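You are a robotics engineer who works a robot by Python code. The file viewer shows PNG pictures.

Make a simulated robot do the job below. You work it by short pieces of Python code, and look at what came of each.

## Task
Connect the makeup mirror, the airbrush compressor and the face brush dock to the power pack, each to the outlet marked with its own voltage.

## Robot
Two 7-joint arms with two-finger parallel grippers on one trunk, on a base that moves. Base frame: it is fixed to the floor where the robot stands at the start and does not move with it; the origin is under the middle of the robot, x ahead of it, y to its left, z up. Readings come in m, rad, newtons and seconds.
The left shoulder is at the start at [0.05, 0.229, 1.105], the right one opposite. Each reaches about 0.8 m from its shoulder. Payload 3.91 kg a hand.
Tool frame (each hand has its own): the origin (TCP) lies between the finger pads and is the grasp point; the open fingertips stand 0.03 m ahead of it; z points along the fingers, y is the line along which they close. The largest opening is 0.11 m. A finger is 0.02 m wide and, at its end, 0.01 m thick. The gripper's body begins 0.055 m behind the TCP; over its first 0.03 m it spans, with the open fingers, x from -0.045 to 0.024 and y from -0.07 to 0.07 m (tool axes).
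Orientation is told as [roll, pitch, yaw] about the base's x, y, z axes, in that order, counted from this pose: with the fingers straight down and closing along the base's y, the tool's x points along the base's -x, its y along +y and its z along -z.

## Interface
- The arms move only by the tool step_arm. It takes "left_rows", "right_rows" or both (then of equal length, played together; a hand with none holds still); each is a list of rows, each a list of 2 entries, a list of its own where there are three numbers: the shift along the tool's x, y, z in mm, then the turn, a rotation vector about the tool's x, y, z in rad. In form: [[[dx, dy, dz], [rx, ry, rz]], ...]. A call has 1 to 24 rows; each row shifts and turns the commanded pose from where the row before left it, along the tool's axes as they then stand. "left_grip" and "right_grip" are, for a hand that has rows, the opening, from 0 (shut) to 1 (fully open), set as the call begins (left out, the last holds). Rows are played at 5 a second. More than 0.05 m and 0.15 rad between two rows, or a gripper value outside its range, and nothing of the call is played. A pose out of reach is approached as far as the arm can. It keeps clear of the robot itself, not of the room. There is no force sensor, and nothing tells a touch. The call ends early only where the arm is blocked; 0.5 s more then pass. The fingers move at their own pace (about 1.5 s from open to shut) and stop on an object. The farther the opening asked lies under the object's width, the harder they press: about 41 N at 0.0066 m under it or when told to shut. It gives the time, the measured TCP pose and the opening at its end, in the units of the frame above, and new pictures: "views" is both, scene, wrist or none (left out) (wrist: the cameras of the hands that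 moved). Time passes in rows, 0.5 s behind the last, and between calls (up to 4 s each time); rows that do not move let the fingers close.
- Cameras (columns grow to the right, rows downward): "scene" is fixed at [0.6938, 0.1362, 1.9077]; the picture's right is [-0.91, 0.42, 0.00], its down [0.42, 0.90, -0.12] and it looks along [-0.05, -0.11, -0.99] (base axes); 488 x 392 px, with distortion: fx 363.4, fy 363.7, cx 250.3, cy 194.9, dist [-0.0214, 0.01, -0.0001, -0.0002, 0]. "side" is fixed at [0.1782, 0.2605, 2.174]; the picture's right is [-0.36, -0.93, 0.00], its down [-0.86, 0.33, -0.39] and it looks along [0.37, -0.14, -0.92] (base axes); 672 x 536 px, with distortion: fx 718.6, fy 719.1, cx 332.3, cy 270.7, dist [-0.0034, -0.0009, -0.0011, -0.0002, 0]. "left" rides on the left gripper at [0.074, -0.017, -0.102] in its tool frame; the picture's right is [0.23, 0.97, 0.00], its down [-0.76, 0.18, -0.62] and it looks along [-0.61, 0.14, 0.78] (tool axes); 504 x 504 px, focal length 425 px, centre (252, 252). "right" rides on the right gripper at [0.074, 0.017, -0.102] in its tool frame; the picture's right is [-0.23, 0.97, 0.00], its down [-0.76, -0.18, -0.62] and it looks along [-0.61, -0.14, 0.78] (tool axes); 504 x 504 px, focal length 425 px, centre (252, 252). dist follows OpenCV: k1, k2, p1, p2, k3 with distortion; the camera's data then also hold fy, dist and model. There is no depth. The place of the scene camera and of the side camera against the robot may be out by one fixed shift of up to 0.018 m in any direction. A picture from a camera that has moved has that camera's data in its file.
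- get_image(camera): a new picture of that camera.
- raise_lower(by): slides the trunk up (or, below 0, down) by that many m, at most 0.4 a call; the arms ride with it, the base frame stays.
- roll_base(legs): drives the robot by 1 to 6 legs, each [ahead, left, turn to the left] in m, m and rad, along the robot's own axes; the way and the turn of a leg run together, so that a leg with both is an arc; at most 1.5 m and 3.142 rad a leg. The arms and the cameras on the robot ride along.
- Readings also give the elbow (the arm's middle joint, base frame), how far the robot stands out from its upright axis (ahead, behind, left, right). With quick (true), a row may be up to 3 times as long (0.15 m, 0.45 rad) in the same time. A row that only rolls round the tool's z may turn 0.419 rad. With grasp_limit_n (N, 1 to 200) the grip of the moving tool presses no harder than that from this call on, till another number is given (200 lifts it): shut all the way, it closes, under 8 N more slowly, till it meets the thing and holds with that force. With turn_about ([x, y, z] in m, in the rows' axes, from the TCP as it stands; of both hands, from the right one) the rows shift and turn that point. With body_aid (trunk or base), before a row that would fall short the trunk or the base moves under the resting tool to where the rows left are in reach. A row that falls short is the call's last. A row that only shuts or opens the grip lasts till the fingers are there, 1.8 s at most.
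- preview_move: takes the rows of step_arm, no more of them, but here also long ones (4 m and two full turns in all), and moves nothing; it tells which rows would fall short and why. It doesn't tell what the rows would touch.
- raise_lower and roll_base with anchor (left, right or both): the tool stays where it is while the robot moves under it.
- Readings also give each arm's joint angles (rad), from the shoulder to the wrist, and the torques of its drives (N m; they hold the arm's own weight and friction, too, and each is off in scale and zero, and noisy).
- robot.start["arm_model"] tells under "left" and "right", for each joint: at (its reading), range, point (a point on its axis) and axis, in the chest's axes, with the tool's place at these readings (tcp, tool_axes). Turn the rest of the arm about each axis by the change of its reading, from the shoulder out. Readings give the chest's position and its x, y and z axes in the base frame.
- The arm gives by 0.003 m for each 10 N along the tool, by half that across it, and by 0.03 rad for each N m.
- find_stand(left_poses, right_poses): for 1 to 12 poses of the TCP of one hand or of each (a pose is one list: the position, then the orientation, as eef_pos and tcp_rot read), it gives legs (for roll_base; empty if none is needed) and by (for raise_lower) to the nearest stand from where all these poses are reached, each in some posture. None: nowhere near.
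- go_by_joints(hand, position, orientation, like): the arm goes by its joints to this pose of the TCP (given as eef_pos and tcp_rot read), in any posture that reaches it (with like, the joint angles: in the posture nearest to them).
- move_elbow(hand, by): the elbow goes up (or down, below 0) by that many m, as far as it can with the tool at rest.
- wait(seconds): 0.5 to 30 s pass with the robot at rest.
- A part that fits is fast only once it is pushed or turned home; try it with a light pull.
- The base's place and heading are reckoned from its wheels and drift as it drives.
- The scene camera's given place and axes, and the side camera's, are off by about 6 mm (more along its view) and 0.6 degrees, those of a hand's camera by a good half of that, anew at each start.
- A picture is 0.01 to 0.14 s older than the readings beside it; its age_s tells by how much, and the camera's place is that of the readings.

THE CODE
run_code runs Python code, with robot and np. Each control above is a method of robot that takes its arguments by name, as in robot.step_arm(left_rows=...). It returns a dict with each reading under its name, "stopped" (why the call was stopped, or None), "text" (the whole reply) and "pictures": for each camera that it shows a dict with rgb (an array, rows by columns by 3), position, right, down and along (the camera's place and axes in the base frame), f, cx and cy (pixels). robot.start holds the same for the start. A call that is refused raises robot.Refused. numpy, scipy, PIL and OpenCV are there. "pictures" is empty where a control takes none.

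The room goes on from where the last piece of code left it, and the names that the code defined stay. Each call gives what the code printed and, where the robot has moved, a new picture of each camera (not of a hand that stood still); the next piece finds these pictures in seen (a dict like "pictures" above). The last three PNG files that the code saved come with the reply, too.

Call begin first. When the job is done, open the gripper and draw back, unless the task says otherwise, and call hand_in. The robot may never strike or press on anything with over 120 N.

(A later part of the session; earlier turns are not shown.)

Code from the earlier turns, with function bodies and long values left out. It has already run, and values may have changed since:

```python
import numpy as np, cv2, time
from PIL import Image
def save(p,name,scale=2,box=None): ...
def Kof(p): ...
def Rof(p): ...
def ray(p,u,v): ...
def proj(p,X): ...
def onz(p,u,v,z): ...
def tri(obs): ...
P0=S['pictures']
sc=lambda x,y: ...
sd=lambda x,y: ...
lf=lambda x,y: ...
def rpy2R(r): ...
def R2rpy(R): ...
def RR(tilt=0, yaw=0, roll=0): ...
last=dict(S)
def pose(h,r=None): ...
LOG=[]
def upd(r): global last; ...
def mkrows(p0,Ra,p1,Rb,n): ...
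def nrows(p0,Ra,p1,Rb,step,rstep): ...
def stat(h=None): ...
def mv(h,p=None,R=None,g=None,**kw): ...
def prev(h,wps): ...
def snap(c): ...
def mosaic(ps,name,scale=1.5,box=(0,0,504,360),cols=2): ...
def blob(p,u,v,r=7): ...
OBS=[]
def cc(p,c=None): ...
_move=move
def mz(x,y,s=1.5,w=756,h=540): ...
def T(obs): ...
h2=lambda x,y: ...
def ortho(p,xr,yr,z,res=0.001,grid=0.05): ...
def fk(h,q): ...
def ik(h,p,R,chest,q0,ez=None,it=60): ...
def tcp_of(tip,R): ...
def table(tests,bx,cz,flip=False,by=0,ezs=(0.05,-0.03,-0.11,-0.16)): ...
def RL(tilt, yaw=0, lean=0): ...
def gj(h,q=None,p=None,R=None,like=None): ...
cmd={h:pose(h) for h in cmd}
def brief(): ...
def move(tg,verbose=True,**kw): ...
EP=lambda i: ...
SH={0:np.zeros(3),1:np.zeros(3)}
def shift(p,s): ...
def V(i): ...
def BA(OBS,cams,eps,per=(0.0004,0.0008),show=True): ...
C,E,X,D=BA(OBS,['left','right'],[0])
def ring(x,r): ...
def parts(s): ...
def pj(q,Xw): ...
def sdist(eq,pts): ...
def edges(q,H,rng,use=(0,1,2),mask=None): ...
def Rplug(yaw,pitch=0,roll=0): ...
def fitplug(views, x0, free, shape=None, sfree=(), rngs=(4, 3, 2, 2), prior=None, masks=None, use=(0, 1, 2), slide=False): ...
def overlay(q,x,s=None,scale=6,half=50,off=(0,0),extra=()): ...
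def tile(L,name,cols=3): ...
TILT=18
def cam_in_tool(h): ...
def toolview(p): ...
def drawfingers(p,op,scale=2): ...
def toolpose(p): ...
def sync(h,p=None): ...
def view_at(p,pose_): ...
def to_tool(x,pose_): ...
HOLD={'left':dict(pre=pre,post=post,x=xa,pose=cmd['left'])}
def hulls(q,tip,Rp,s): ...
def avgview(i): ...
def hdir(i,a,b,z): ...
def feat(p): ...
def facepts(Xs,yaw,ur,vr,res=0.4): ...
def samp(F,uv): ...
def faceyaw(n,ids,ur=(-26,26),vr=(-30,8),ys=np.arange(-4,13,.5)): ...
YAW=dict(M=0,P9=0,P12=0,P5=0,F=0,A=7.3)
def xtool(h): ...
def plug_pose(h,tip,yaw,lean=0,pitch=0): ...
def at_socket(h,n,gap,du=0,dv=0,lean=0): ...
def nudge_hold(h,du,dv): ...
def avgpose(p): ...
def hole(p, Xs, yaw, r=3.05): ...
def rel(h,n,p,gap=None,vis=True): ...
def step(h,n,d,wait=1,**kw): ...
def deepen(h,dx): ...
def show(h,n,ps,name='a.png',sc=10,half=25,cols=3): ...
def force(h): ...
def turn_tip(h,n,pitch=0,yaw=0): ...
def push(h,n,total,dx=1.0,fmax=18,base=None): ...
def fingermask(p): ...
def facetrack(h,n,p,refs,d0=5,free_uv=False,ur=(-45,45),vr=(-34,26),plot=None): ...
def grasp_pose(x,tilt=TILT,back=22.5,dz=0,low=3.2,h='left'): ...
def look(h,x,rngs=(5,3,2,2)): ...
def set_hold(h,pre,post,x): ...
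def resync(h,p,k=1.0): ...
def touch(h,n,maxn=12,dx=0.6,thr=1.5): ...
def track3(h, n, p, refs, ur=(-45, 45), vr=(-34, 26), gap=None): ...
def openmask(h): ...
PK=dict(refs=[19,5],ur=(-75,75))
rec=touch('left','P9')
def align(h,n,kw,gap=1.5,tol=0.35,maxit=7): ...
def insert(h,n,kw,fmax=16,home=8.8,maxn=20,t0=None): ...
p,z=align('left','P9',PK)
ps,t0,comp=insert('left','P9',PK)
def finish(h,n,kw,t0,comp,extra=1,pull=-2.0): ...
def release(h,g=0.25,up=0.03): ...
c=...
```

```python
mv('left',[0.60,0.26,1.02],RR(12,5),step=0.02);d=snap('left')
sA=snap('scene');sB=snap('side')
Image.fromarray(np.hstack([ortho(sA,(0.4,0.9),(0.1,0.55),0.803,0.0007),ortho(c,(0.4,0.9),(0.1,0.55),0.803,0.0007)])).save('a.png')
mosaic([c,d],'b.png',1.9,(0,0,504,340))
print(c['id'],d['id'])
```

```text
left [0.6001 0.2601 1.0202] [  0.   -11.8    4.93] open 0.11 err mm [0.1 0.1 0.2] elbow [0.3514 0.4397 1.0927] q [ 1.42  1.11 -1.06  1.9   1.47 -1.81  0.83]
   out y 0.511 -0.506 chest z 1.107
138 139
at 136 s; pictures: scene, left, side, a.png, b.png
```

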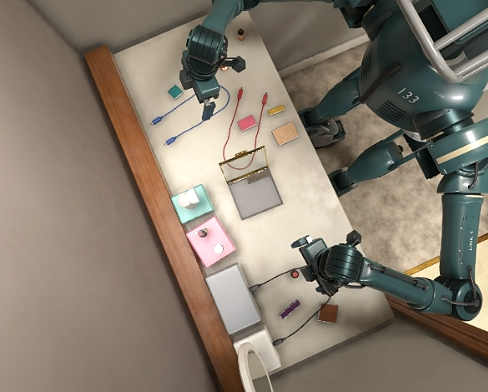

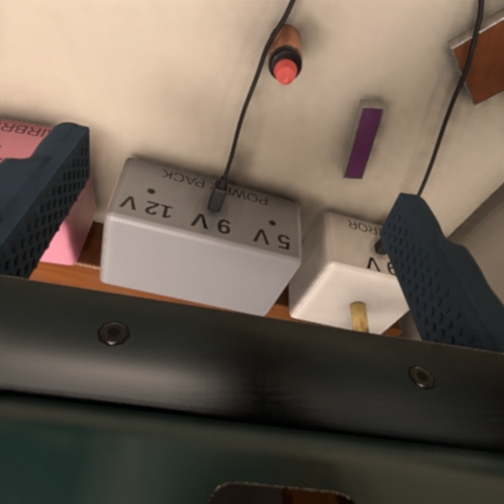

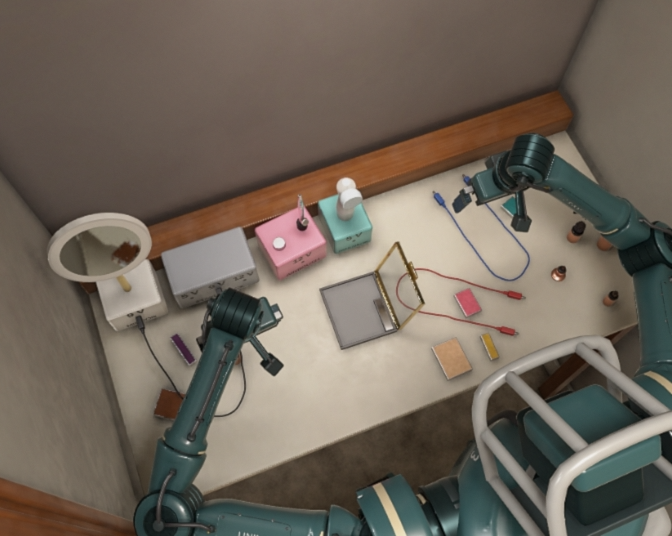

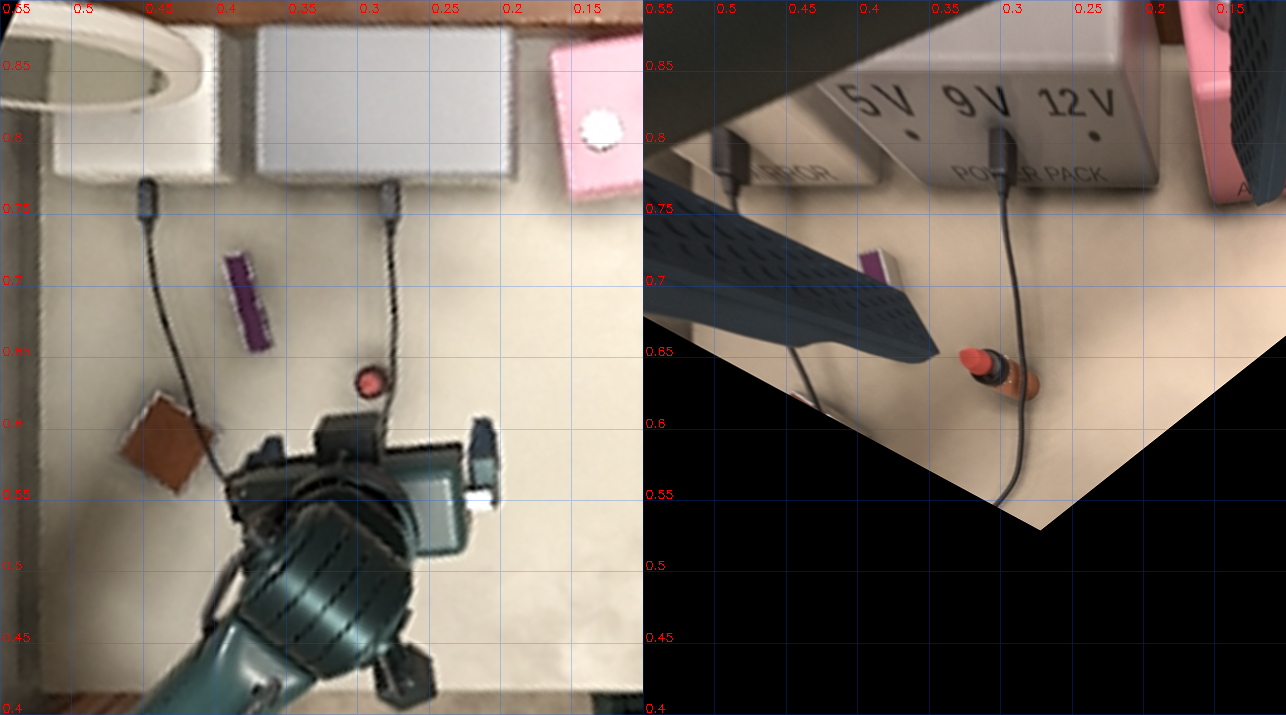

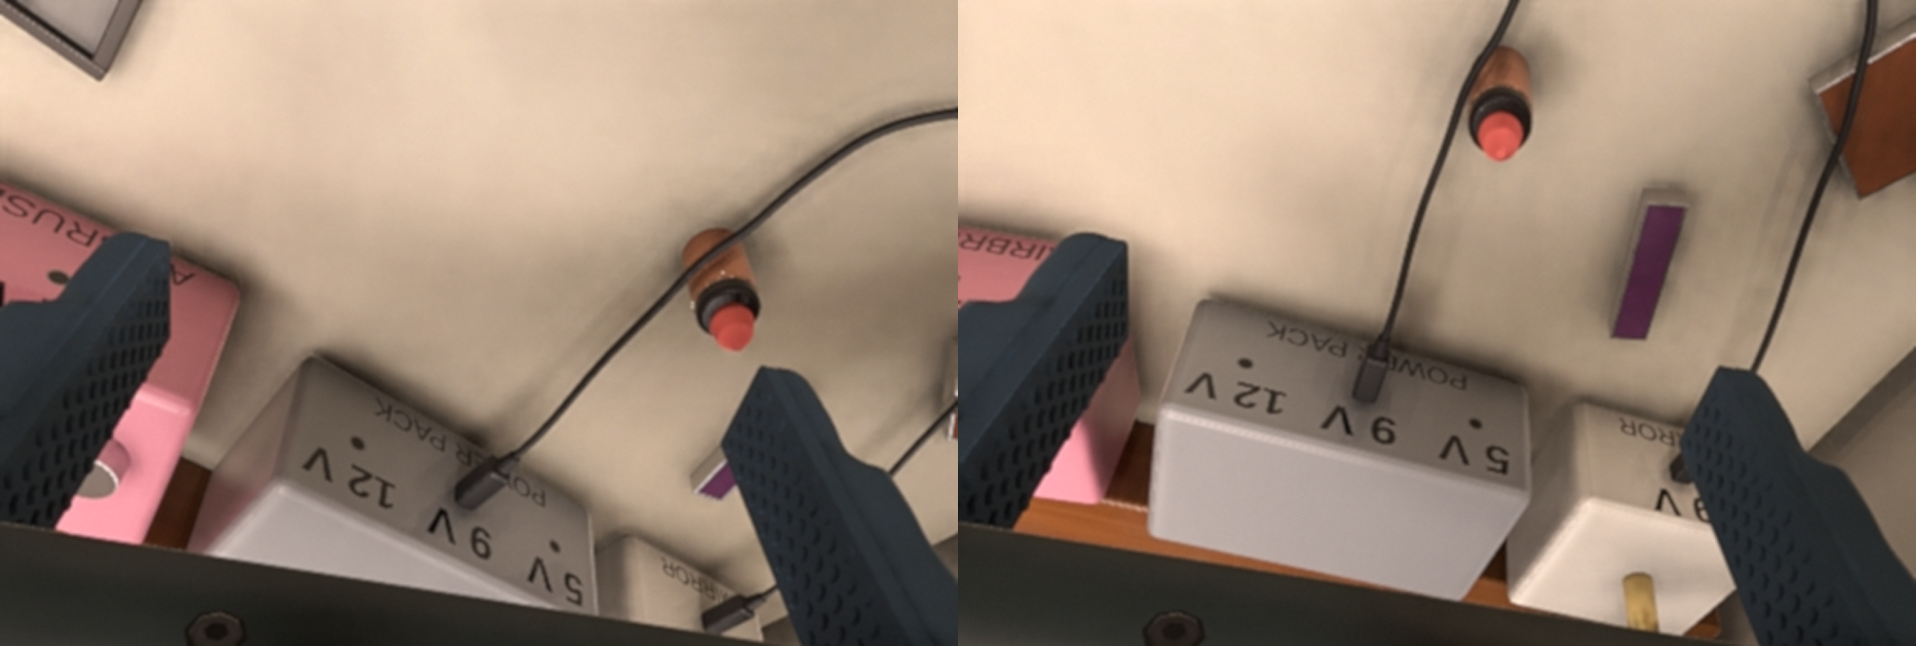

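```python
from scipy.interpolate import splprep,splev
def mkcable(pts,n=24):
    pts=np.array(pts,float);tck,_=splprep(pts.T,s=0,k=3);P=np.array(splev(np.linspace(0,1,600),tck)).T
    L=np.r_[0,np.cumsum(np.linalg.norm(np.diff(P,axis=0),axis=1))];s=np.linspace(0,L[-1],n+1)
    P=np.c_[np.interp(s,L,P[:,0]),np.interp(s,L,P[:,1]),np.full(n+1,0.802)]
    a=P[0]-P[1];b=P[-1]-P[-2];u=lambda v:v/np.linalg.norm(v)
    return np.vstack([P[0]+u(a)*0.044,P,P[-1]+u(b)*0.044])
def simc(P,wp,wp2=None,Lg=0.056,mu=0.6,T=1.2,plug=0.2):
    # wp: list of (tip, yaw, pitch) for end 0; wp2 for the other end (or None: free)
    P=P.copy();l0=np.linalg.norm(np.diff(P,axis=0),axis=1);ds=l0[2];rho=0.03;EI=rho*9.81*Lg**3
    m=np.full(len(P),rho*ds);m[[0,1,-2,-1]]=rho*plug/2;v=np.zeros_like(P);dt=3e-4;out=[P.copy()]
    kb=np.full(len(P)-2,EI/ds);kb[[0,-1]]*=2
    def ends(w,k,s):
        a=np.r_[w[k][0],w[k][1:]]*(1-s)+s*np.r_[w[k+1][0],w[k+1][1:]];y,p=np.radians(a[3:]);return a[:3],a[:3]-0.044*np.array([np.cos(y)*np.cos(p),np.sin(y)*np.cos(p),np.sin(p)])
    n=int(T/dt)
    for k in range(len(wp)-1):
        for i in range(n):
            e=P[1:]-P[:-1];l=np.sqrt((e*e).sum(1));t=e/l[:,None]
            g=1200*(l-l0)[:,None]*t;c=(t[1:]*t[:-1]).sum(1)[:,None]
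            g[:-1]-=kb[:,None]*(t[1:]-c*t[:-1])/l[:-1,None];g[1:]-=kb[:,None]*(t[:-1]-c*t[1:])/l[1:,None]
            F=np.zeros_like(P);F[:-1]+=g;F[1:]-=g;v+=dt*F/m[:,None];v[:,2]-=dt*9.81;v*=1-8*dt
            pen=np.maximum(0,(0.802-P[:,2])/dt-v[:,2]);v[:,2]+=pen;sp=np.sqrt((v[:,:2]**2).sum(1))+1e-12;v[:,:2]*=np.maximum(0,1-mu*pen/sp)[:,None]
            P+=dt*v;s=min(1,1.25*(i+1)/n);P[0],P[1]=ends(wp,k,s);v[:2]=0
            if wp2 is not None:P[-1],P[-2]=ends(wp2,k,s);v[-2:]=0
        out.append(P.copy())
    return out
BG=ortho(P0['side'],(0.38,0.9),(-0.6,0.55),0.803,0.001)
BG0=ortho(P0['scene'],(0.38,0.9),(-0.6,0.55),0.803,0.001)
def drawsim(out,name,bg=None):
    im=(BG0 if bg is None else bg).copy();sv=np.full((600,im.shape[1],3),255,'u1');sx=np.full((600,560,3),255,'u1')
    px=lambda P:np.c_[(0.55-P[:,1])*1000,(0.9-P[:,0])*1000].round().astype('i4');pz=lambda P:np.c_[(0.55-P[:,1])*1000,(1.39-P[:,2])*1000].round().astype('i4');pw=lambda P:np.c_[(P[:,0]-0.36)*1000,(1.39-P[:,2])*1000].round().astype('i4')
    cv2.polylines(sv,[pz(np.array([[0,-0.04,.81],[0,-0.08,.92]]))],False,(0,0,0),3)
    for k,P in enumerate(out):
        col=tuple(int(c) for c in cv2.applyColorMap(np.array([[255*k//max(1,len(out)-1)]],'u1'),cv2.COLORMAP_TURBO)[0,0,::-1])
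        cv2.polylines(im,[px(P)],False,col,1,cv2.LINE_AA);cv2.polylines(sv,[pz(P)],False,col,1,cv2.LINE_AA);cv2.polylines(sx,[pw(P)],False,col,1,cv2.LINE_AA)
        for pt,z in zip(px(P),P[:,2]):
            if z<0.816:cv2.circle(im,tuple(map(int,pt)),2,col,-1)
    Image.fromarray(np.vstack([np.hstack([im,np.full((im.shape[0],560,3),255,'u1')]),np.hstack([sv,sx])])).save(name)
o2=lambda x,y:(0.95-y*0.0009-0.002,0.65-x*0.0009+0.001)
RED=mkcable([o2(*a) for a in[(1023,428),(985,397),(950,365),(912,335),(885,308),(850,296),(812,308),(793,345),(810,385),(845,411),(885,434),(925,465),(970,496)]])
BLUE=mkcable([o2(*a) for a in[(1078,162),(1088,220),(1100,285),(1114,340),(1110,378),(1085,398),(1050,402),(1022,380),(1008,320),(997,250),(989,182)]])
for Cb in(RED,BLUE):print(np.linalg.norm(np.diff(Cb[1:-1],axis=0),axis=1).sum(),Cb[0],Cb[-1])
wp=[(RED[0],-126,0),([0.555,-0.29,0.85],-126,0),([0.60,-0.265,0.93],-105,15),([0.655,-0.235,1.01],-75,30),([0.675,-0.205,1.08],-40,40),([0.655,-0.195,1.15],-10,45),([0.61,-0.195,1.22],0,45),([0.57,-0.205,1.27],0,45),([0.55,-0.23,1.31],0,45),([0.54,-0.245,1.36],0,45)]
t_=time.time();out=simc(RED,wp);print(time.time()-t_);drawsim(out,'a.png')
for P in out:print(P[-1],P[-2])
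```

```text
0.4885771688724241 [ 0.5369 -0.3053  0.802 ] [ 0.4792 -0.2599  0.802 ]
0.4733829186273364 [ 0.8453 -0.3105  0.802 ] [ 0.8281 -0.2363  0.802 ]
2.073030948638916
[ 0.4792 -0.2599  0.802 ] [ 0.5016 -0.222   0.802 ]
[ 0.4792 -0.2599  0.802 ] [ 0.5016 -0.222   0.802 ]
[ 0.4792 -0.2599  0.802 ] [ 0.5016 -0.222   0.802 ]
[ 0.4792 -0.2599  0.802 ] [ 0.5016 -0.222   0.802 ]
[ 0.4792 -0.2599  0.802 ] [ 0.5016 -0.222   0.802 ]
[ 0.4792 -0.2599  0.802 ] [ 0.5016 -0.222   0.802 ]
[ 0.4792 -0.2599  0.802 ] [ 0.498  -0.2202  0.802 ]
[ 0.4792 -0.2599  0.802 ] [ 0.4978 -0.2201  0.802 ]
[ 0.4792 -0.2599  0.802 ] [ 0.5064 -0.2264  0.8105]
[ 0.4792 -0.2599  0.802 ] [ 0.4915 -0.2491  0.8428]
at 136 s; pictures: a.png
```

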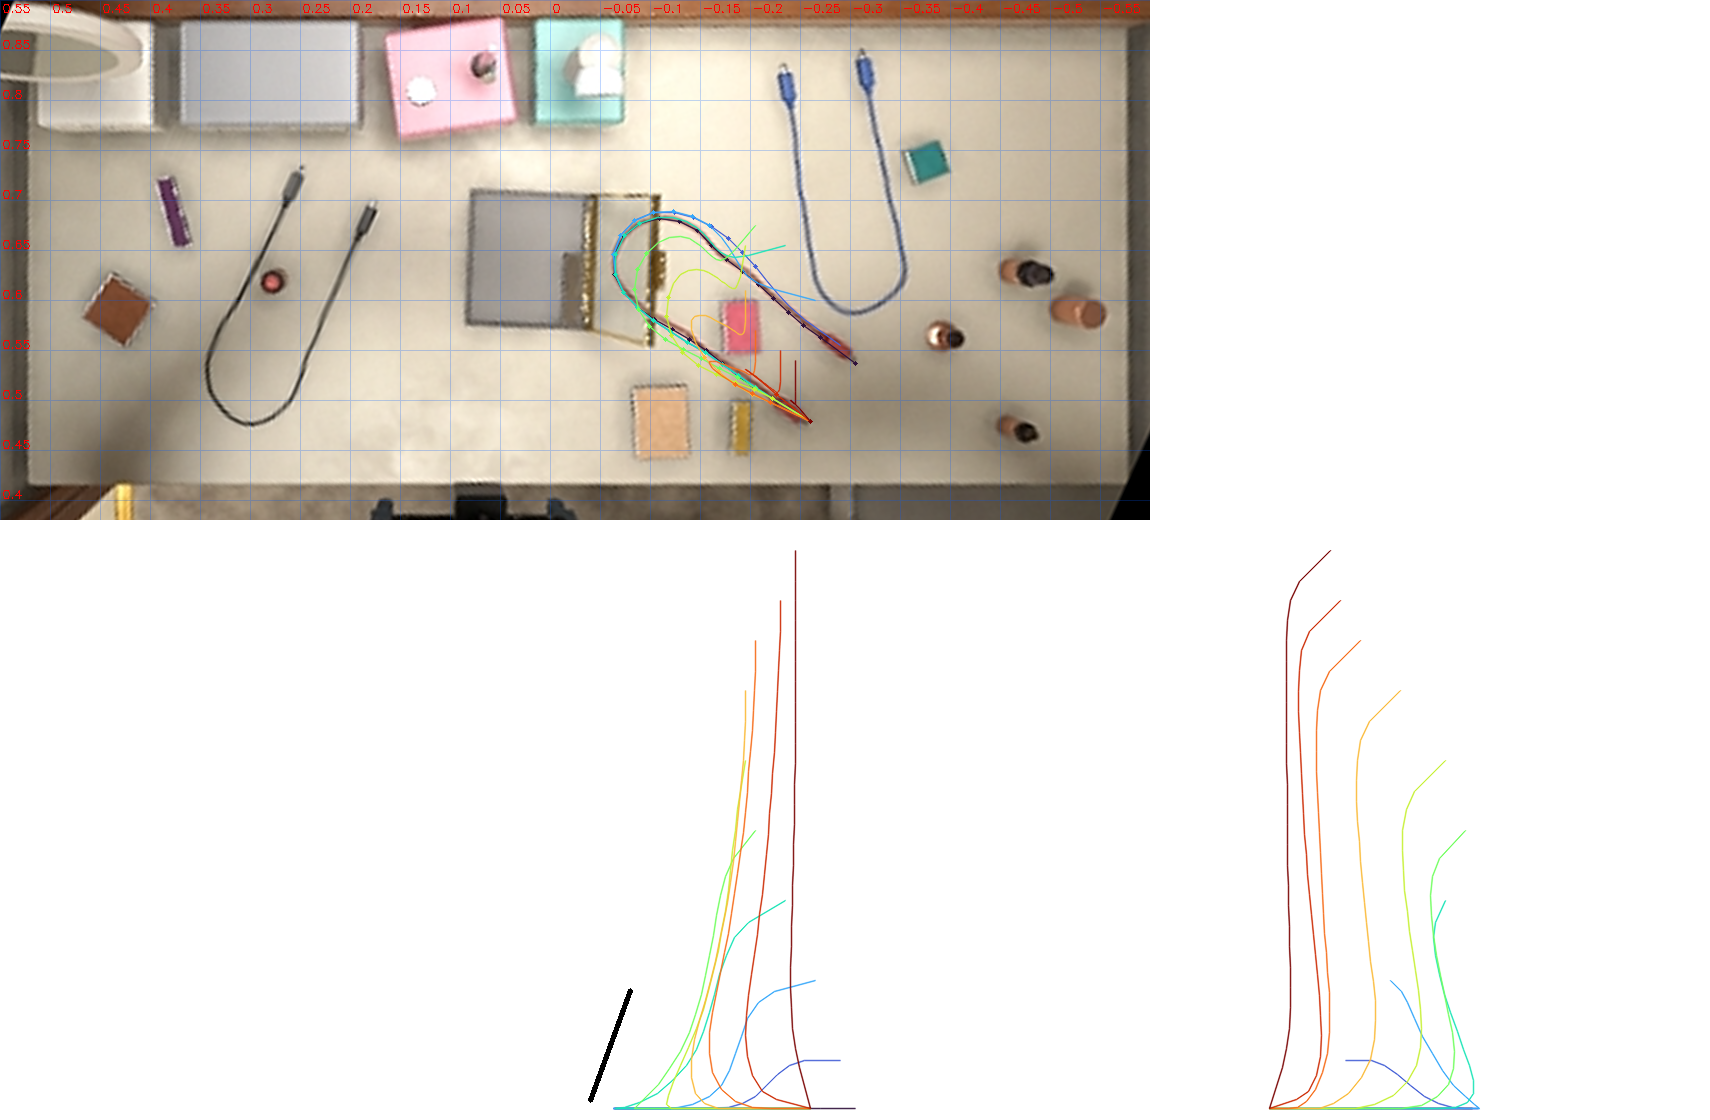

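```python
def nominal(tip,yaw,pitch,tilt=18,lean=0):
    R=Rplug(yaw,pitch,lean)@RR(tilt);return np.array(tip)-R@np.array([-0.0214,0,0.037]),R
def pathcheck(h,wp,ch,q0=None,ezs=(0.12,0.04,-0.04,-0.12)):
    print(h,'chest',ch);q0=np.array(last[h+'_joint angles']) if q0 is None else q0
    for w in wp:
        p,R=nominal(*w);o=[];wr=p-0.19*R[:,2];mid=(wr[2]-ch[2])/2
        for ez in ezs:
            q,el,er,ok=ik(h,p,R,np.array(ch),q0,mid+ez)
            if ez==ezs[1]:qn=q
            o.append('%s y%.2f z%.2f j6 %.1f j7 %.1f'%('ok' if ok and er<1e-3 else '--',el[1],el[2],q[5],q[6]))
        q0=qn;print(np.round(w[0],2),w[1:],'j4 %.1f'%q[3],' | '.join(o))
wpR=[([0.537,-0.305,0.805],-126,0),([0.555,-0.29,0.85],-126,0),([0.60,-0.265,0.93],-105,10),([0.655,-0.235,1.01],-75,20),([0.675,-0.205,1.08],-40,30),([0.655,-0.195,1.15],-10,35),([0.61,-0.195,1.22],0,40),([0.57,-0.205,1.27],0,40),([0.55,-0.23,1.31],0,40),([0.54,-0.245,1.36],0,40),([0.54,-0.24,1.40],0,40)]
pathcheck('right',wpR,[0.0,0,1.107])
wpL=[([0.76,0.17,1.40],10,40),([0.76,0.17,1.365],10,40),([0.67,0.175,1.33],10,30),([0.60,0.18,1.27],10,20),([0.55,0.17,1.18],10,10),([0.54,0.11,1.09],10,5),([0.58,0.07,1.0],7,0),([0.66,0.075,0.91],7,0),([0.73,0.09,0.85],7,0),([0.764,0.0945,0.84],7,0)]
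pathcheck('right',wpL,[0.16,-0.02,1.2])
H=out[-1].copy();H+=np.array(wpL[0][0])-H[0]
o=simc(H,[(wpL[0][0],0,45)]+wpL,T=1.5);drawsim(o[1:],'a.png')
for P in o:print(P[-1],P[-2])
```

```text
right chest [0.0, 0, 1.107]
[ 0.54 -0.3   0.8 ] (-126, 0) j4 1.0 -- y-0.29 z1.18 j6 1.2 j7 -0.6 | ok y-0.36 z1.10 j6 1.6 j7 -0.4 | ok y-0.36 z1.02 j6 1.9 j7 -0.5 | -- y-0.29 z0.94 j6 2.1 j7 -0.8
[ 0.56 -0.29  0.85] (-126, 0) j4 1.0 -- y-0.24 z1.20 j6 1.2 j7 -0.7 | ok y-0.34 z1.12 j6 1.6 j7 -0.4 | ok y-0.34 z1.04 j6 1.9 j7 -0.5 | -- y-0.25 z0.96 j6 2.2 j7 -1.0
[ 0.6  -0.26  0.93] (-105, 10) j4 0.7 -- y-0.18 z1.22 j6 1.4 j7 -1.1 | ok y-0.26 z1.15 j6 1.7 j7 -0.9 | -- y-0.26 z1.07 j6 2.1 j7 -1.0 | -- y-0.18 z1.01 j6 2.1 j7 -1.5
[ 0.66 -0.24  1.01] (-75, 20) j4 0.7 -- y-0.14 z1.24 j6 1.3 j7 -1.4 | ok y-0.23 z1.18 j6 1.7 j7 -1.3 | ok y-0.23 z1.10 j6 2.0 j7 -1.5 | -- y-0.13 z1.04 j6 1.9 j7 -2.0
[ 0.68 -0.2   1.08] (-40, 30) j4 1.3 ok y-0.27 z1.28 j6 1.3 j7 -1.5 | ok y-0.31 z1.20 j6 1.6 j7 -1.6 | ok y-0.31 z1.12 j6 1.8 j7 -1.8 | -- y-0.25 z1.04 j6 1.9 j7 -2.1
[ 0.66 -0.2   1.15] (-10, 35) j4 1.6 ok y-0.36 z1.31 j6 1.0 j7 -1.8 | ok y-0.40 z1.23 j6 1.3 j7 -1.9 | ok y-0.39 z1.15 j6 1.6 j7 -2.1 | ok y-0.34 z1.07 j6 1.8 j7 -2.4
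[ 0.61 -0.2   1.22] (0, 40) j4 1.8 ok y-0.39 z1.33 j6 0.9 j7 -2.0 | ok y-0.43 z1.25 j6 1.2 j7 -2.1 | ok y-0.43 z1.17 j6 1.5 j7 -2.2 | ok y-0.37 z1.09 j6 1.8 j7 -2.4
[ 0.57 -0.2   1.27] (0, 40) j4 1.8 ok y-0.39 z1.36 j6 0.9 j7 -2.1 | ok y-0.44 z1.28 j6 1.3 j7 -2.1 | ok y-0.43 z1.20 j6 1.6 j7 -2.2 | ok y-0.36 z1.12 j6 2.0 j7 -2.5
[ 0.55 -0.23  1.31] (0, 40) j4 1.7 -- y-0.37 z1.38 j6 0.8 j7 -2.3 | ok y-0.44 z1.30 j6 1.3 j7 -2.2 | ok y-0.44 z1.22 j6 1.7 j7 -2.3 | -- y-0.36 z1.14 j6 2.1 j7 -2.6
[ 0.54 -0.24  1.36] (0, 40) j4 1.6 -- y-0.32 z1.40 j6 0.7 j7 -2.7 | ok y-0.43 z1.32 j6 1.3 j7 -2.4 | ok y-0.43 z1.24 j6 1.7 j7 -2.4 | -- y-0.29 z1.16 j6 2.2 j7 -2.9
[ 0.54 -0.24  1.4 ] (0, 40) j4 1.4 -- y-0.23 z1.42 j6 0.8 j7 -3.2 | ok y-0.41 z1.34 j6 1.3 j7 -2.5 | ok y-0.40 z1.26 j6 1.8 j7 -2.5 | -- y-0.23 z1.19 j6 2.3 j7 -3.2
right chest [0.16, -0.02, 1.2]
[0.76 0.17 1.4 ] (10, 40) j4 0.7 -- y-0.10 z1.43 j6 1.0 j7 -2.3 | -- y-0.10 z1.39 j6 1.2 j7 -2.3 | -- y-0.06 z1.31 j6 1.5 j7 -2.6 | -- y-0.01 z1.26 j6 1.5 j7 -2.8
[0.76 0.17 1.36] (10, 40) j4 0.8 -- y-0.09 z1.43 j6 0.9 j7 -2.2 | ok y-0.12 z1.37 j6 1.3 j7 -2.1 | -- y-0.09 z1.29 j6 1.6 j7 -2.4 | -- y-0.01 z1.23 j6 1.5 j7 -2.8
[0.67 0.18 1.33] (10, 30) j4 1.0 -- y-0.10 z1.45 j6 1.0 j7 -2.2 | ok y-0.14 z1.37 j6 1.6 j7 -2.0 | -- y-0.10 z1.29 j6 1.9 j7 -2.2 | -- y-0.00 z1.22 j6 1.9 j7 -2.7
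[0.6  0.18 1.27] (10, 20) j4 1.2 ok y-0.14 z1.44 j6 1.3 j7 -1.8 | ok y-0.14 z1.36 j6 1.7 j7 -1.8 | -- y-0.10 z1.28 j6 2.0 j7 -1.9 | -- y-0.03 z1.20 j6 2.2 j7 -2.4
[0.55 0.17 1.18] (10, 10) j4 1.4 ok y-0.15 z1.41 j6 1.4 j7 -1.6 | ok y-0.15 z1.33 j6 1.7 j7 -1.6 | ok y-0.12 z1.25 j6 2.0 j7 -1.7 | -- y-0.07 z1.17 j6 2.3 j7 -2.0
[0.54 0.11 1.09] (10, 5) j4 1.8 ok y-0.20 z1.37 j6 1.3 j7 -1.5 | ok y-0.20 z1.29 j6 1.6 j7 -1.5 | ok y-0.19 z1.21 j6 1.9 j7 -1.5 | -- y-0.15 z1.13 j6 2.2 j7 -1.7
[0.58 0.07 1.  ] (7, 0) j4 1.8 ok y-0.22 z1.32 j6 1.2 j7 -1.5 | ok y-0.24 z1.24 j6 1.5 j7 -1.5 | ok y-0.24 z1.16 j6 1.7 j7 -1.6 | ok y-0.21 z1.08 j6 2.0 j7 -1.7
[0.66 0.08 0.91] (7, 0) j4 1.4 ok y-0.18 z1.28 j6 0.9 j7 -1.7 | ok y-0.22 z1.20 j6 1.2 j7 -1.7 | ok y-0.23 z1.12 j6 1.5 j7 -1.8 | ok y-0.21 z1.04 j6 1.7 j7 -2.0
[0.73 0.09 0.85] (7, 0) j4 1.0 -- y-0.06 z1.25 j6 0.6 j7 -2.4 | ok y-0.17 z1.17 j6 1.0 j7 -2.0 | ok y-0.18 z1.09 j6 1.3 j7 -2.1 | -- y-0.11 z1.01 j6 1.5 j7 -2.6
[0.76 0.09 0.84] (7, 0) j4 0.7 -- y-0.08 z1.21 j6 0.7 j7 -2.4 | ok y-0.13 z1.16 j6 0.9 j7 -2.2 | ok y-0.14 z1.08 j6 1.3 j7 -2.3 | -- y-0.09 z1.03 j6 1.4 j7 -2.7
[0.6992 0.1551 0.842 ] [0.7115 0.1659 0.8828]
[0.7155 0.163  0.8372] [0.7155 0.1629 0.8812]
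[0.7152 0.1621 0.8022] [0.7151 0.1621 0.8462]
[0.7152 0.1621 0.802 ] [0.6848 0.1759 0.8307]
[0.715  0.1621 0.802 ] [0.6714 0.164  0.8077]
[0.715  0.1621 0.802 ] [0.671 0.164 0.802]
[0.715  0.1621 0.802 ] [0.671 0.164 0.802]
[0.715  0.1621 0.802 ] [0.671 0.164 0.802]
[0.715  0.1621 0.802 ] [0.671 0.164 0.802]
[0.715  0.1621 0.802 ] [0.671 0.164 0.802]
[0.715  0.1621 0.802 ] [0.671 0.164 0.802]
at 136 s; pictures: a.png
```

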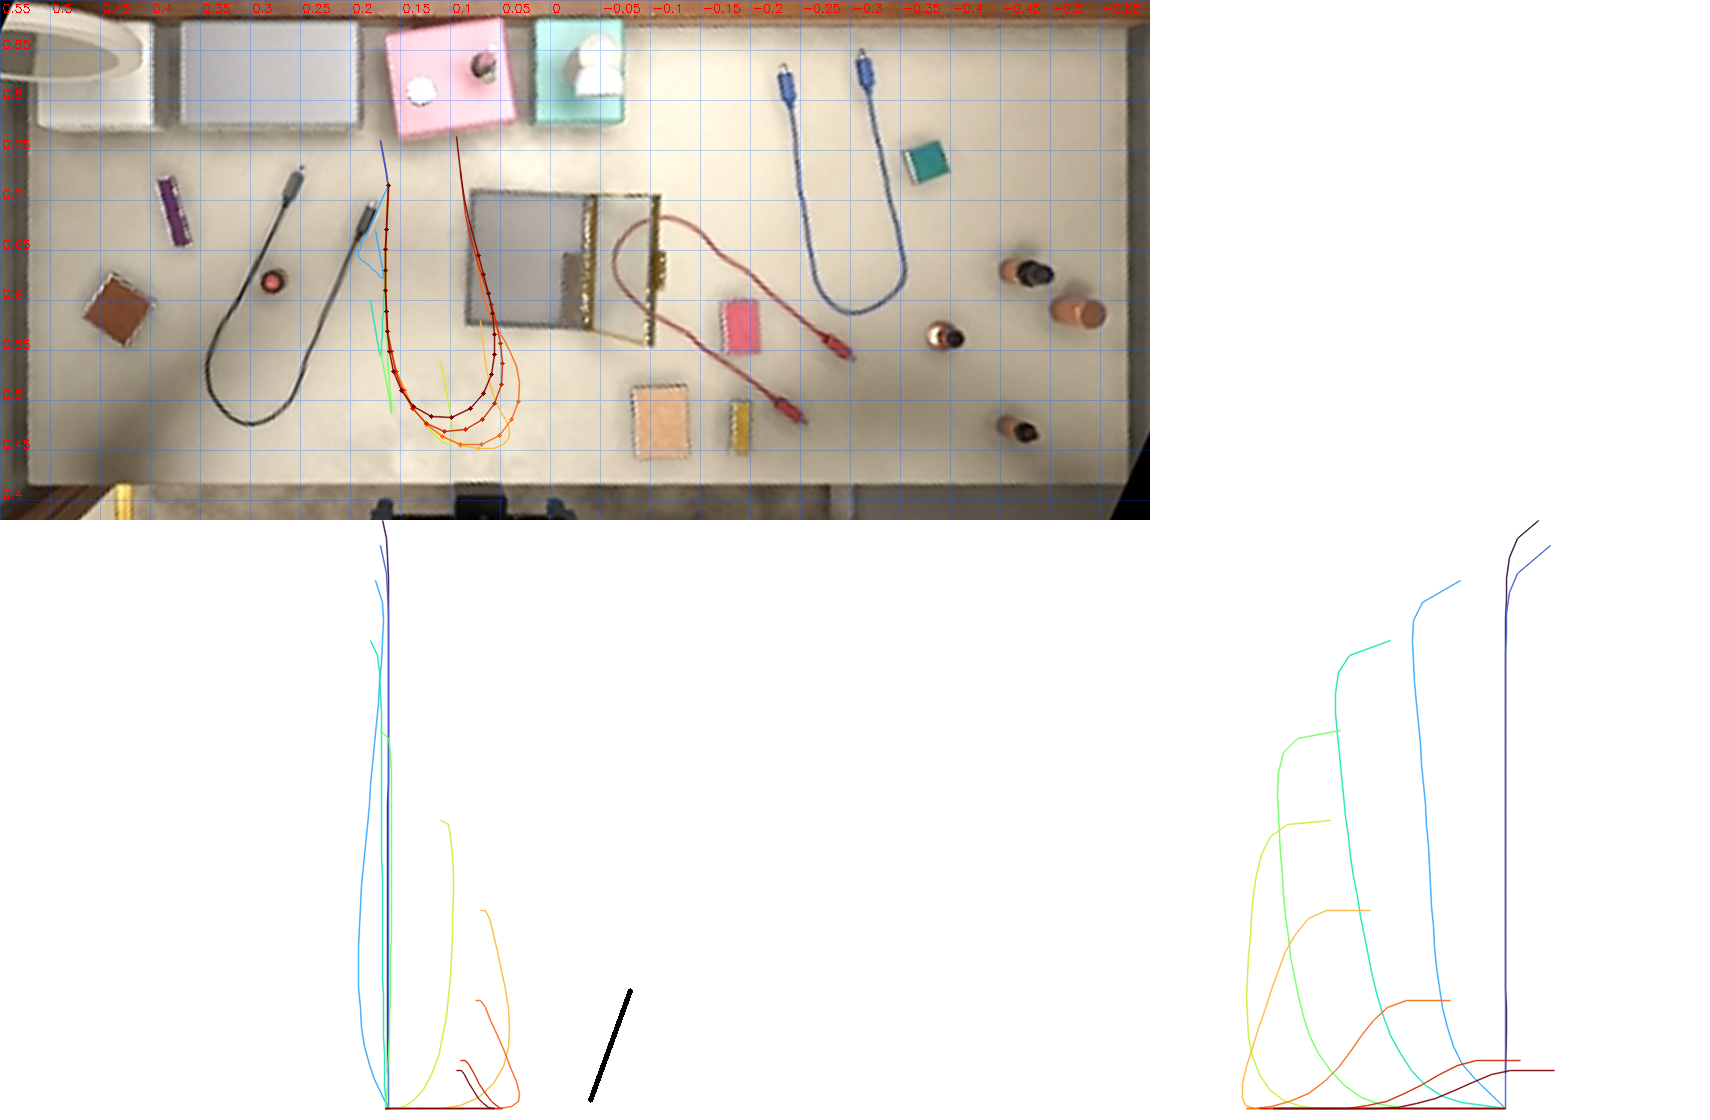

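```python
mv('left',[0.68,0.29,1.0],RR(38,-15),step=0.02,g=0.3)
r=upd(robot.move_elbow(hand='left',by=-0.10));cmd['left']=pose('left');stat('left');brief()
mv('right',[0.68,-0.22,1.03],RR(25,0))
```

```text
left [0.6805 0.2905 1.0005] [  0.   -38.16 -14.9 ] open 0.0329 err mm [0.5 0.5 0.5] elbow [0.3084 0.4579 1.0775] q [ 1.22  1.24 -1.01  1.84  1.32 -1.18  0.32]
   out y 0.526 -0.506 chest z 1.107
left [0.6801 0.2908 1.0006] [  0.   -38.22 -15.3 ] open 0.0329 err mm [0. 0. 0.] elbow [0.337  0.4186 0.9855] q [ 0.74  0.95 -0.29  1.84  1.09 -1.52  0.17]
  out L y 0.493 R y -0.506
right [ 0.6797 -0.2202  1.0293] [  0.06 -24.98   0.06] open 0.11 err mm [-0.3 -0.2 -0.7] elbow [ 0.4605 -0.4471  1.0664] q [ 1.38  0.6  -1.01  1.76 -2.05  1.81 -2.19]
   out y 0.493 -0.521 chest z 1.108
at 140 s; pictures: scene, right, left, side
```

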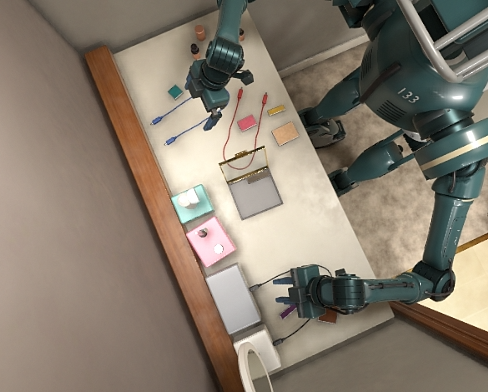

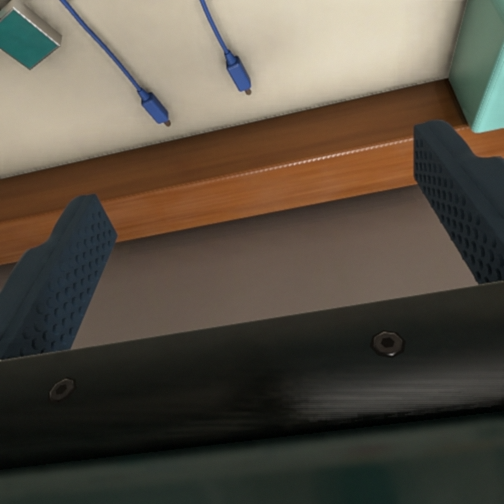

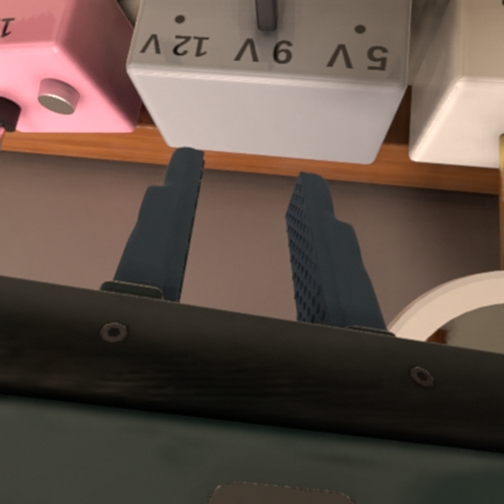

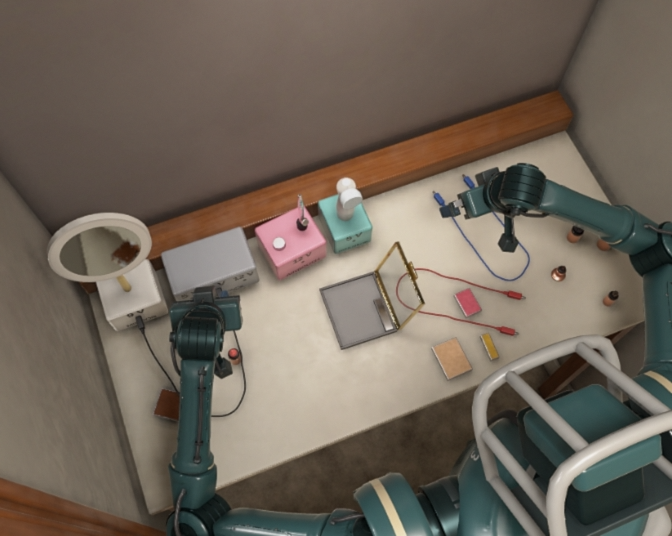

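```python
r=upd(robot.move_elbow(hand='left',by=-0.06));cmd['left']=pose('left');stat('left');brief()
r=upd(robot.roll_base(legs=[[-0.13,0.025,0]]));print(r['stopped'],r['robot x, y, heading']);cmd={h:pose(h) for h in cmd};stat();brief()
E1=len(LOG)
EPB=[18,E1];EP=lambda i:sum(i>=b for b in EPB);SH[2]=np.zeros(3)
mv('right',[0.55,-0.24,1.0],RR(18,-60),step=0.02,rstep=0.12);a=snap('right')
mv('right',[0.565,-0.275,0.93],RR(18,-124),step=0.02,rstep=0.12,g=0.25);mv('right',verbose=False);b=snap('right')
mosaic([a,b],'a.png',1.9,(0,0,504,340))
```

```text
left [0.6795 0.2903 0.9989] [  0.06 -38.16 -15.3 ] open 0.0329 err mm [0. 0. 0.] elbow [0.367  0.3566 0.9277] q [ 0.68  0.64  0.01  1.84  0.83 -1.79 -0.02]
  out L y 0.421 R y -0.521
None [0.0209, -0.0326, -0.003]
left [0.5528 0.3147 1.0005] [  0.11 -38.16 -15.41] open 0.0329 err mm [0. 0. 0.] elbow [0.2439 0.3765 0.9284] q [ 0.68  0.64  0.01  1.84  0.83 -1.79 -0.02]
right [ 0.5513 -0.1946  1.0305] [  0.11 -24.87   0.06] open 0.11 err mm [0. 0. 0.] elbow [ 0.3322 -0.4244  1.067 ] q [ 1.38  0.6  -1.01  1.76 -2.05  1.81 -2.19]
  out L y 0.447 R y -0.495
right [ 0.5503 -0.2415  0.9984] [ -0.17 -17.93 -60.16] open 0.11 err mm [ 0.3 -1.5 -1.6] elbow [ 0.3339 -0.4227  1.1484] q [ 1.72  0.6  -1.55  1.54 -1.74  1.8  -1.18]
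   out y 0.443 -0.486 chest z 1.107
right [ 0.565  -0.2756  0.928 ] [  -0.17  -17.99 -123.82] open 0.0273 err mm [ 0.  -0.6 -2. ] elbow [ 0.3497 -0.3951  1.1163] q [ 1.61  0.51 -1.64  1.17 -1.61  1.84 -0.33]
   out y 0.443 -0.463 chest z 1.106
at 148 s; pictures: scene, right, left, side, a.png
```

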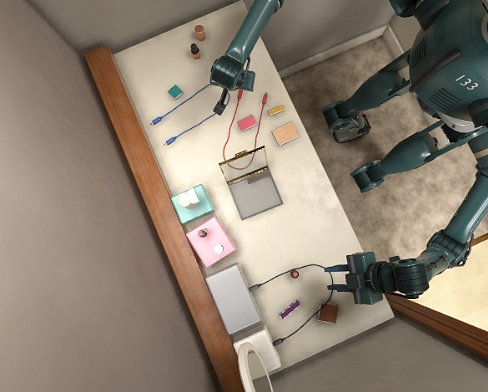

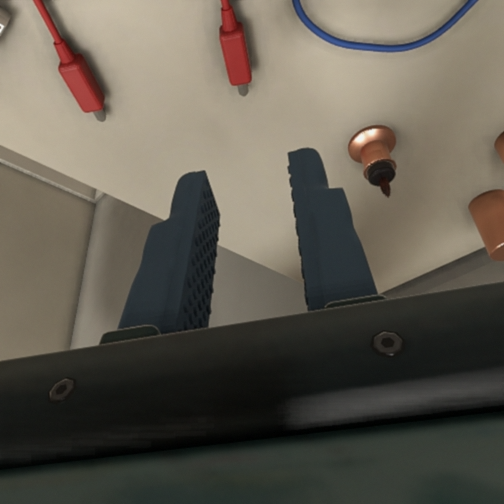

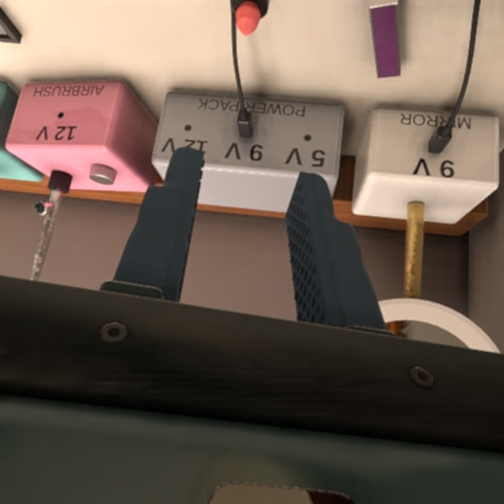

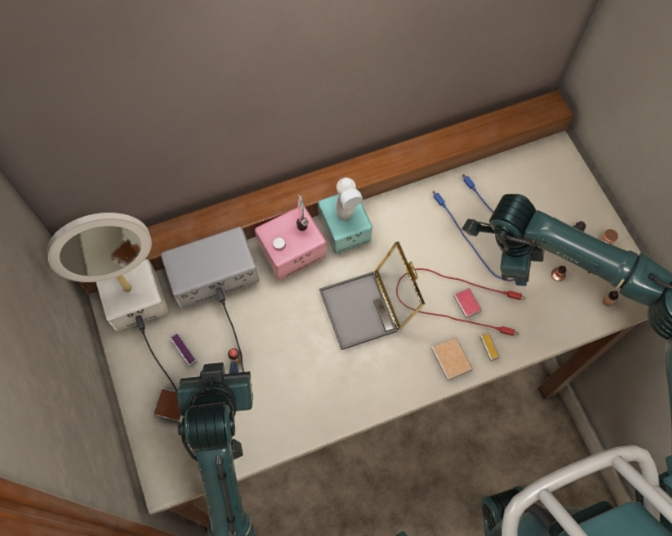

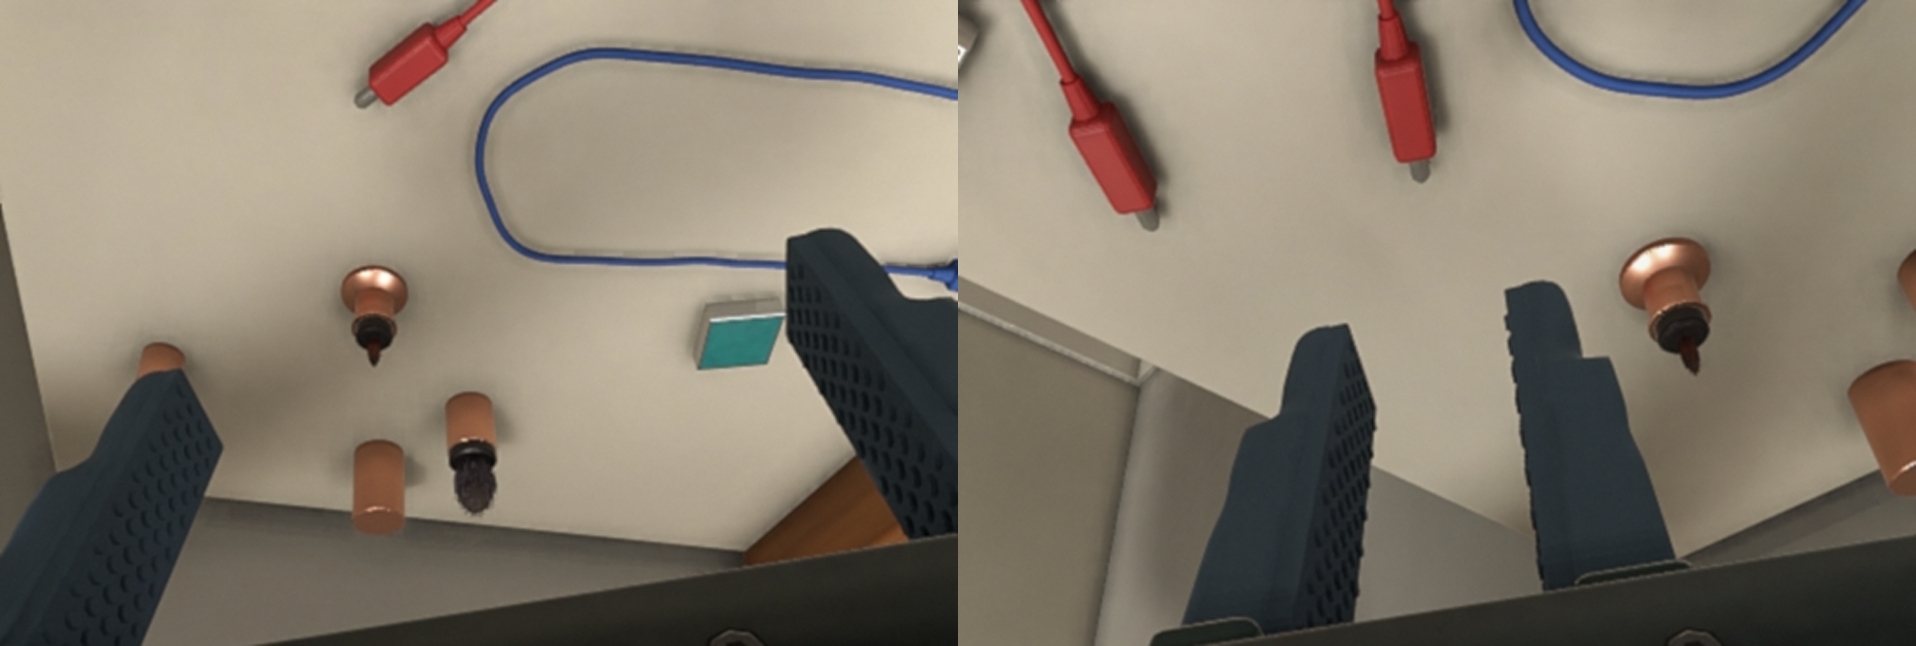

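```python
va=view_at(a,avgpose(a));vb=view_at(b,avgpose(b))
t1=onz(vb,243.5,91,0.804);t2=onz(vb,228,10,0.804);d=t1-t2;x0=[*(t1*1000),np.degrees(np.arctan2(d[1],d[0])),0,0];print(x0)
xr,_,e,_=fitplug([vb],x0,[0,1,3],rngs=(7,5,3,2));xr,_,e,_=fitplug([vb],xr,[0,1,2,3]);print(xr,e)
xr2,s4,e,off=fitplug([va,vb],xr,[0,1,2,3],sfree=['rb','L','w','h','Lb'],rngs=(6,4,3,2));print(xr2,e,{k:round(float(v),2) for k,v in s4.items()})
resync('right',b,0.7)
mv('right',*grasp_pose(xr2,dz=0.035,h='right'),step=0.012);mv('right',verbose=False);p,x=look('right',xr2)
tile([overlay(va,xr2,None,5,55),overlay(vb,xr2,None,5,55),overlay(view_at(p,avgpose(p)),x,None,5,55)],'a.png')
Image.fromarray(drawfingers(p,last['right_opening'],4)[400:1300,500:1500]).save('b.png')
```

```text
[np.float64(540.1519582293893), np.float64(-303.63088755752733), np.float64(804.0), np.float64(-128.09490634427212), 0, 0]
[ 539.1942 -304.5683  804.1618 -127.1601    0.        0.    ] 0.21630730626708328
[ 539.4474 -304.2885  804.9594 -127.2823    0.        0.    ] 0.1687041868434278 {'rb': 2.82, 'Lb': 8.75, 'L': 26.67, 'w': 11.58, 'h': 11.04, 'r1': 4.2, 'r2': 2.9, 'Lc': 8.5, 'eb': -0.3}
right [ 0.5582 -0.2805  0.8686] [   0.29  -18.05 -127.2 ] open 0.0273 err mm [-0.5 -1.5  0.2] elbow [ 0.3474 -0.4001  1.0882] q [ 1.52  0.52 -1.67  1.18 -1.66  1.74 -0.26]
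   out y 0.443 -0.467 chest z 1.106
plug [ 539.2 -305.   805.3 -127.4] res 0.23 hand-cmd [ 0.7 -1.7  0.2]
at 151 s; pictures: scene, right, side, a.png, b.png
```

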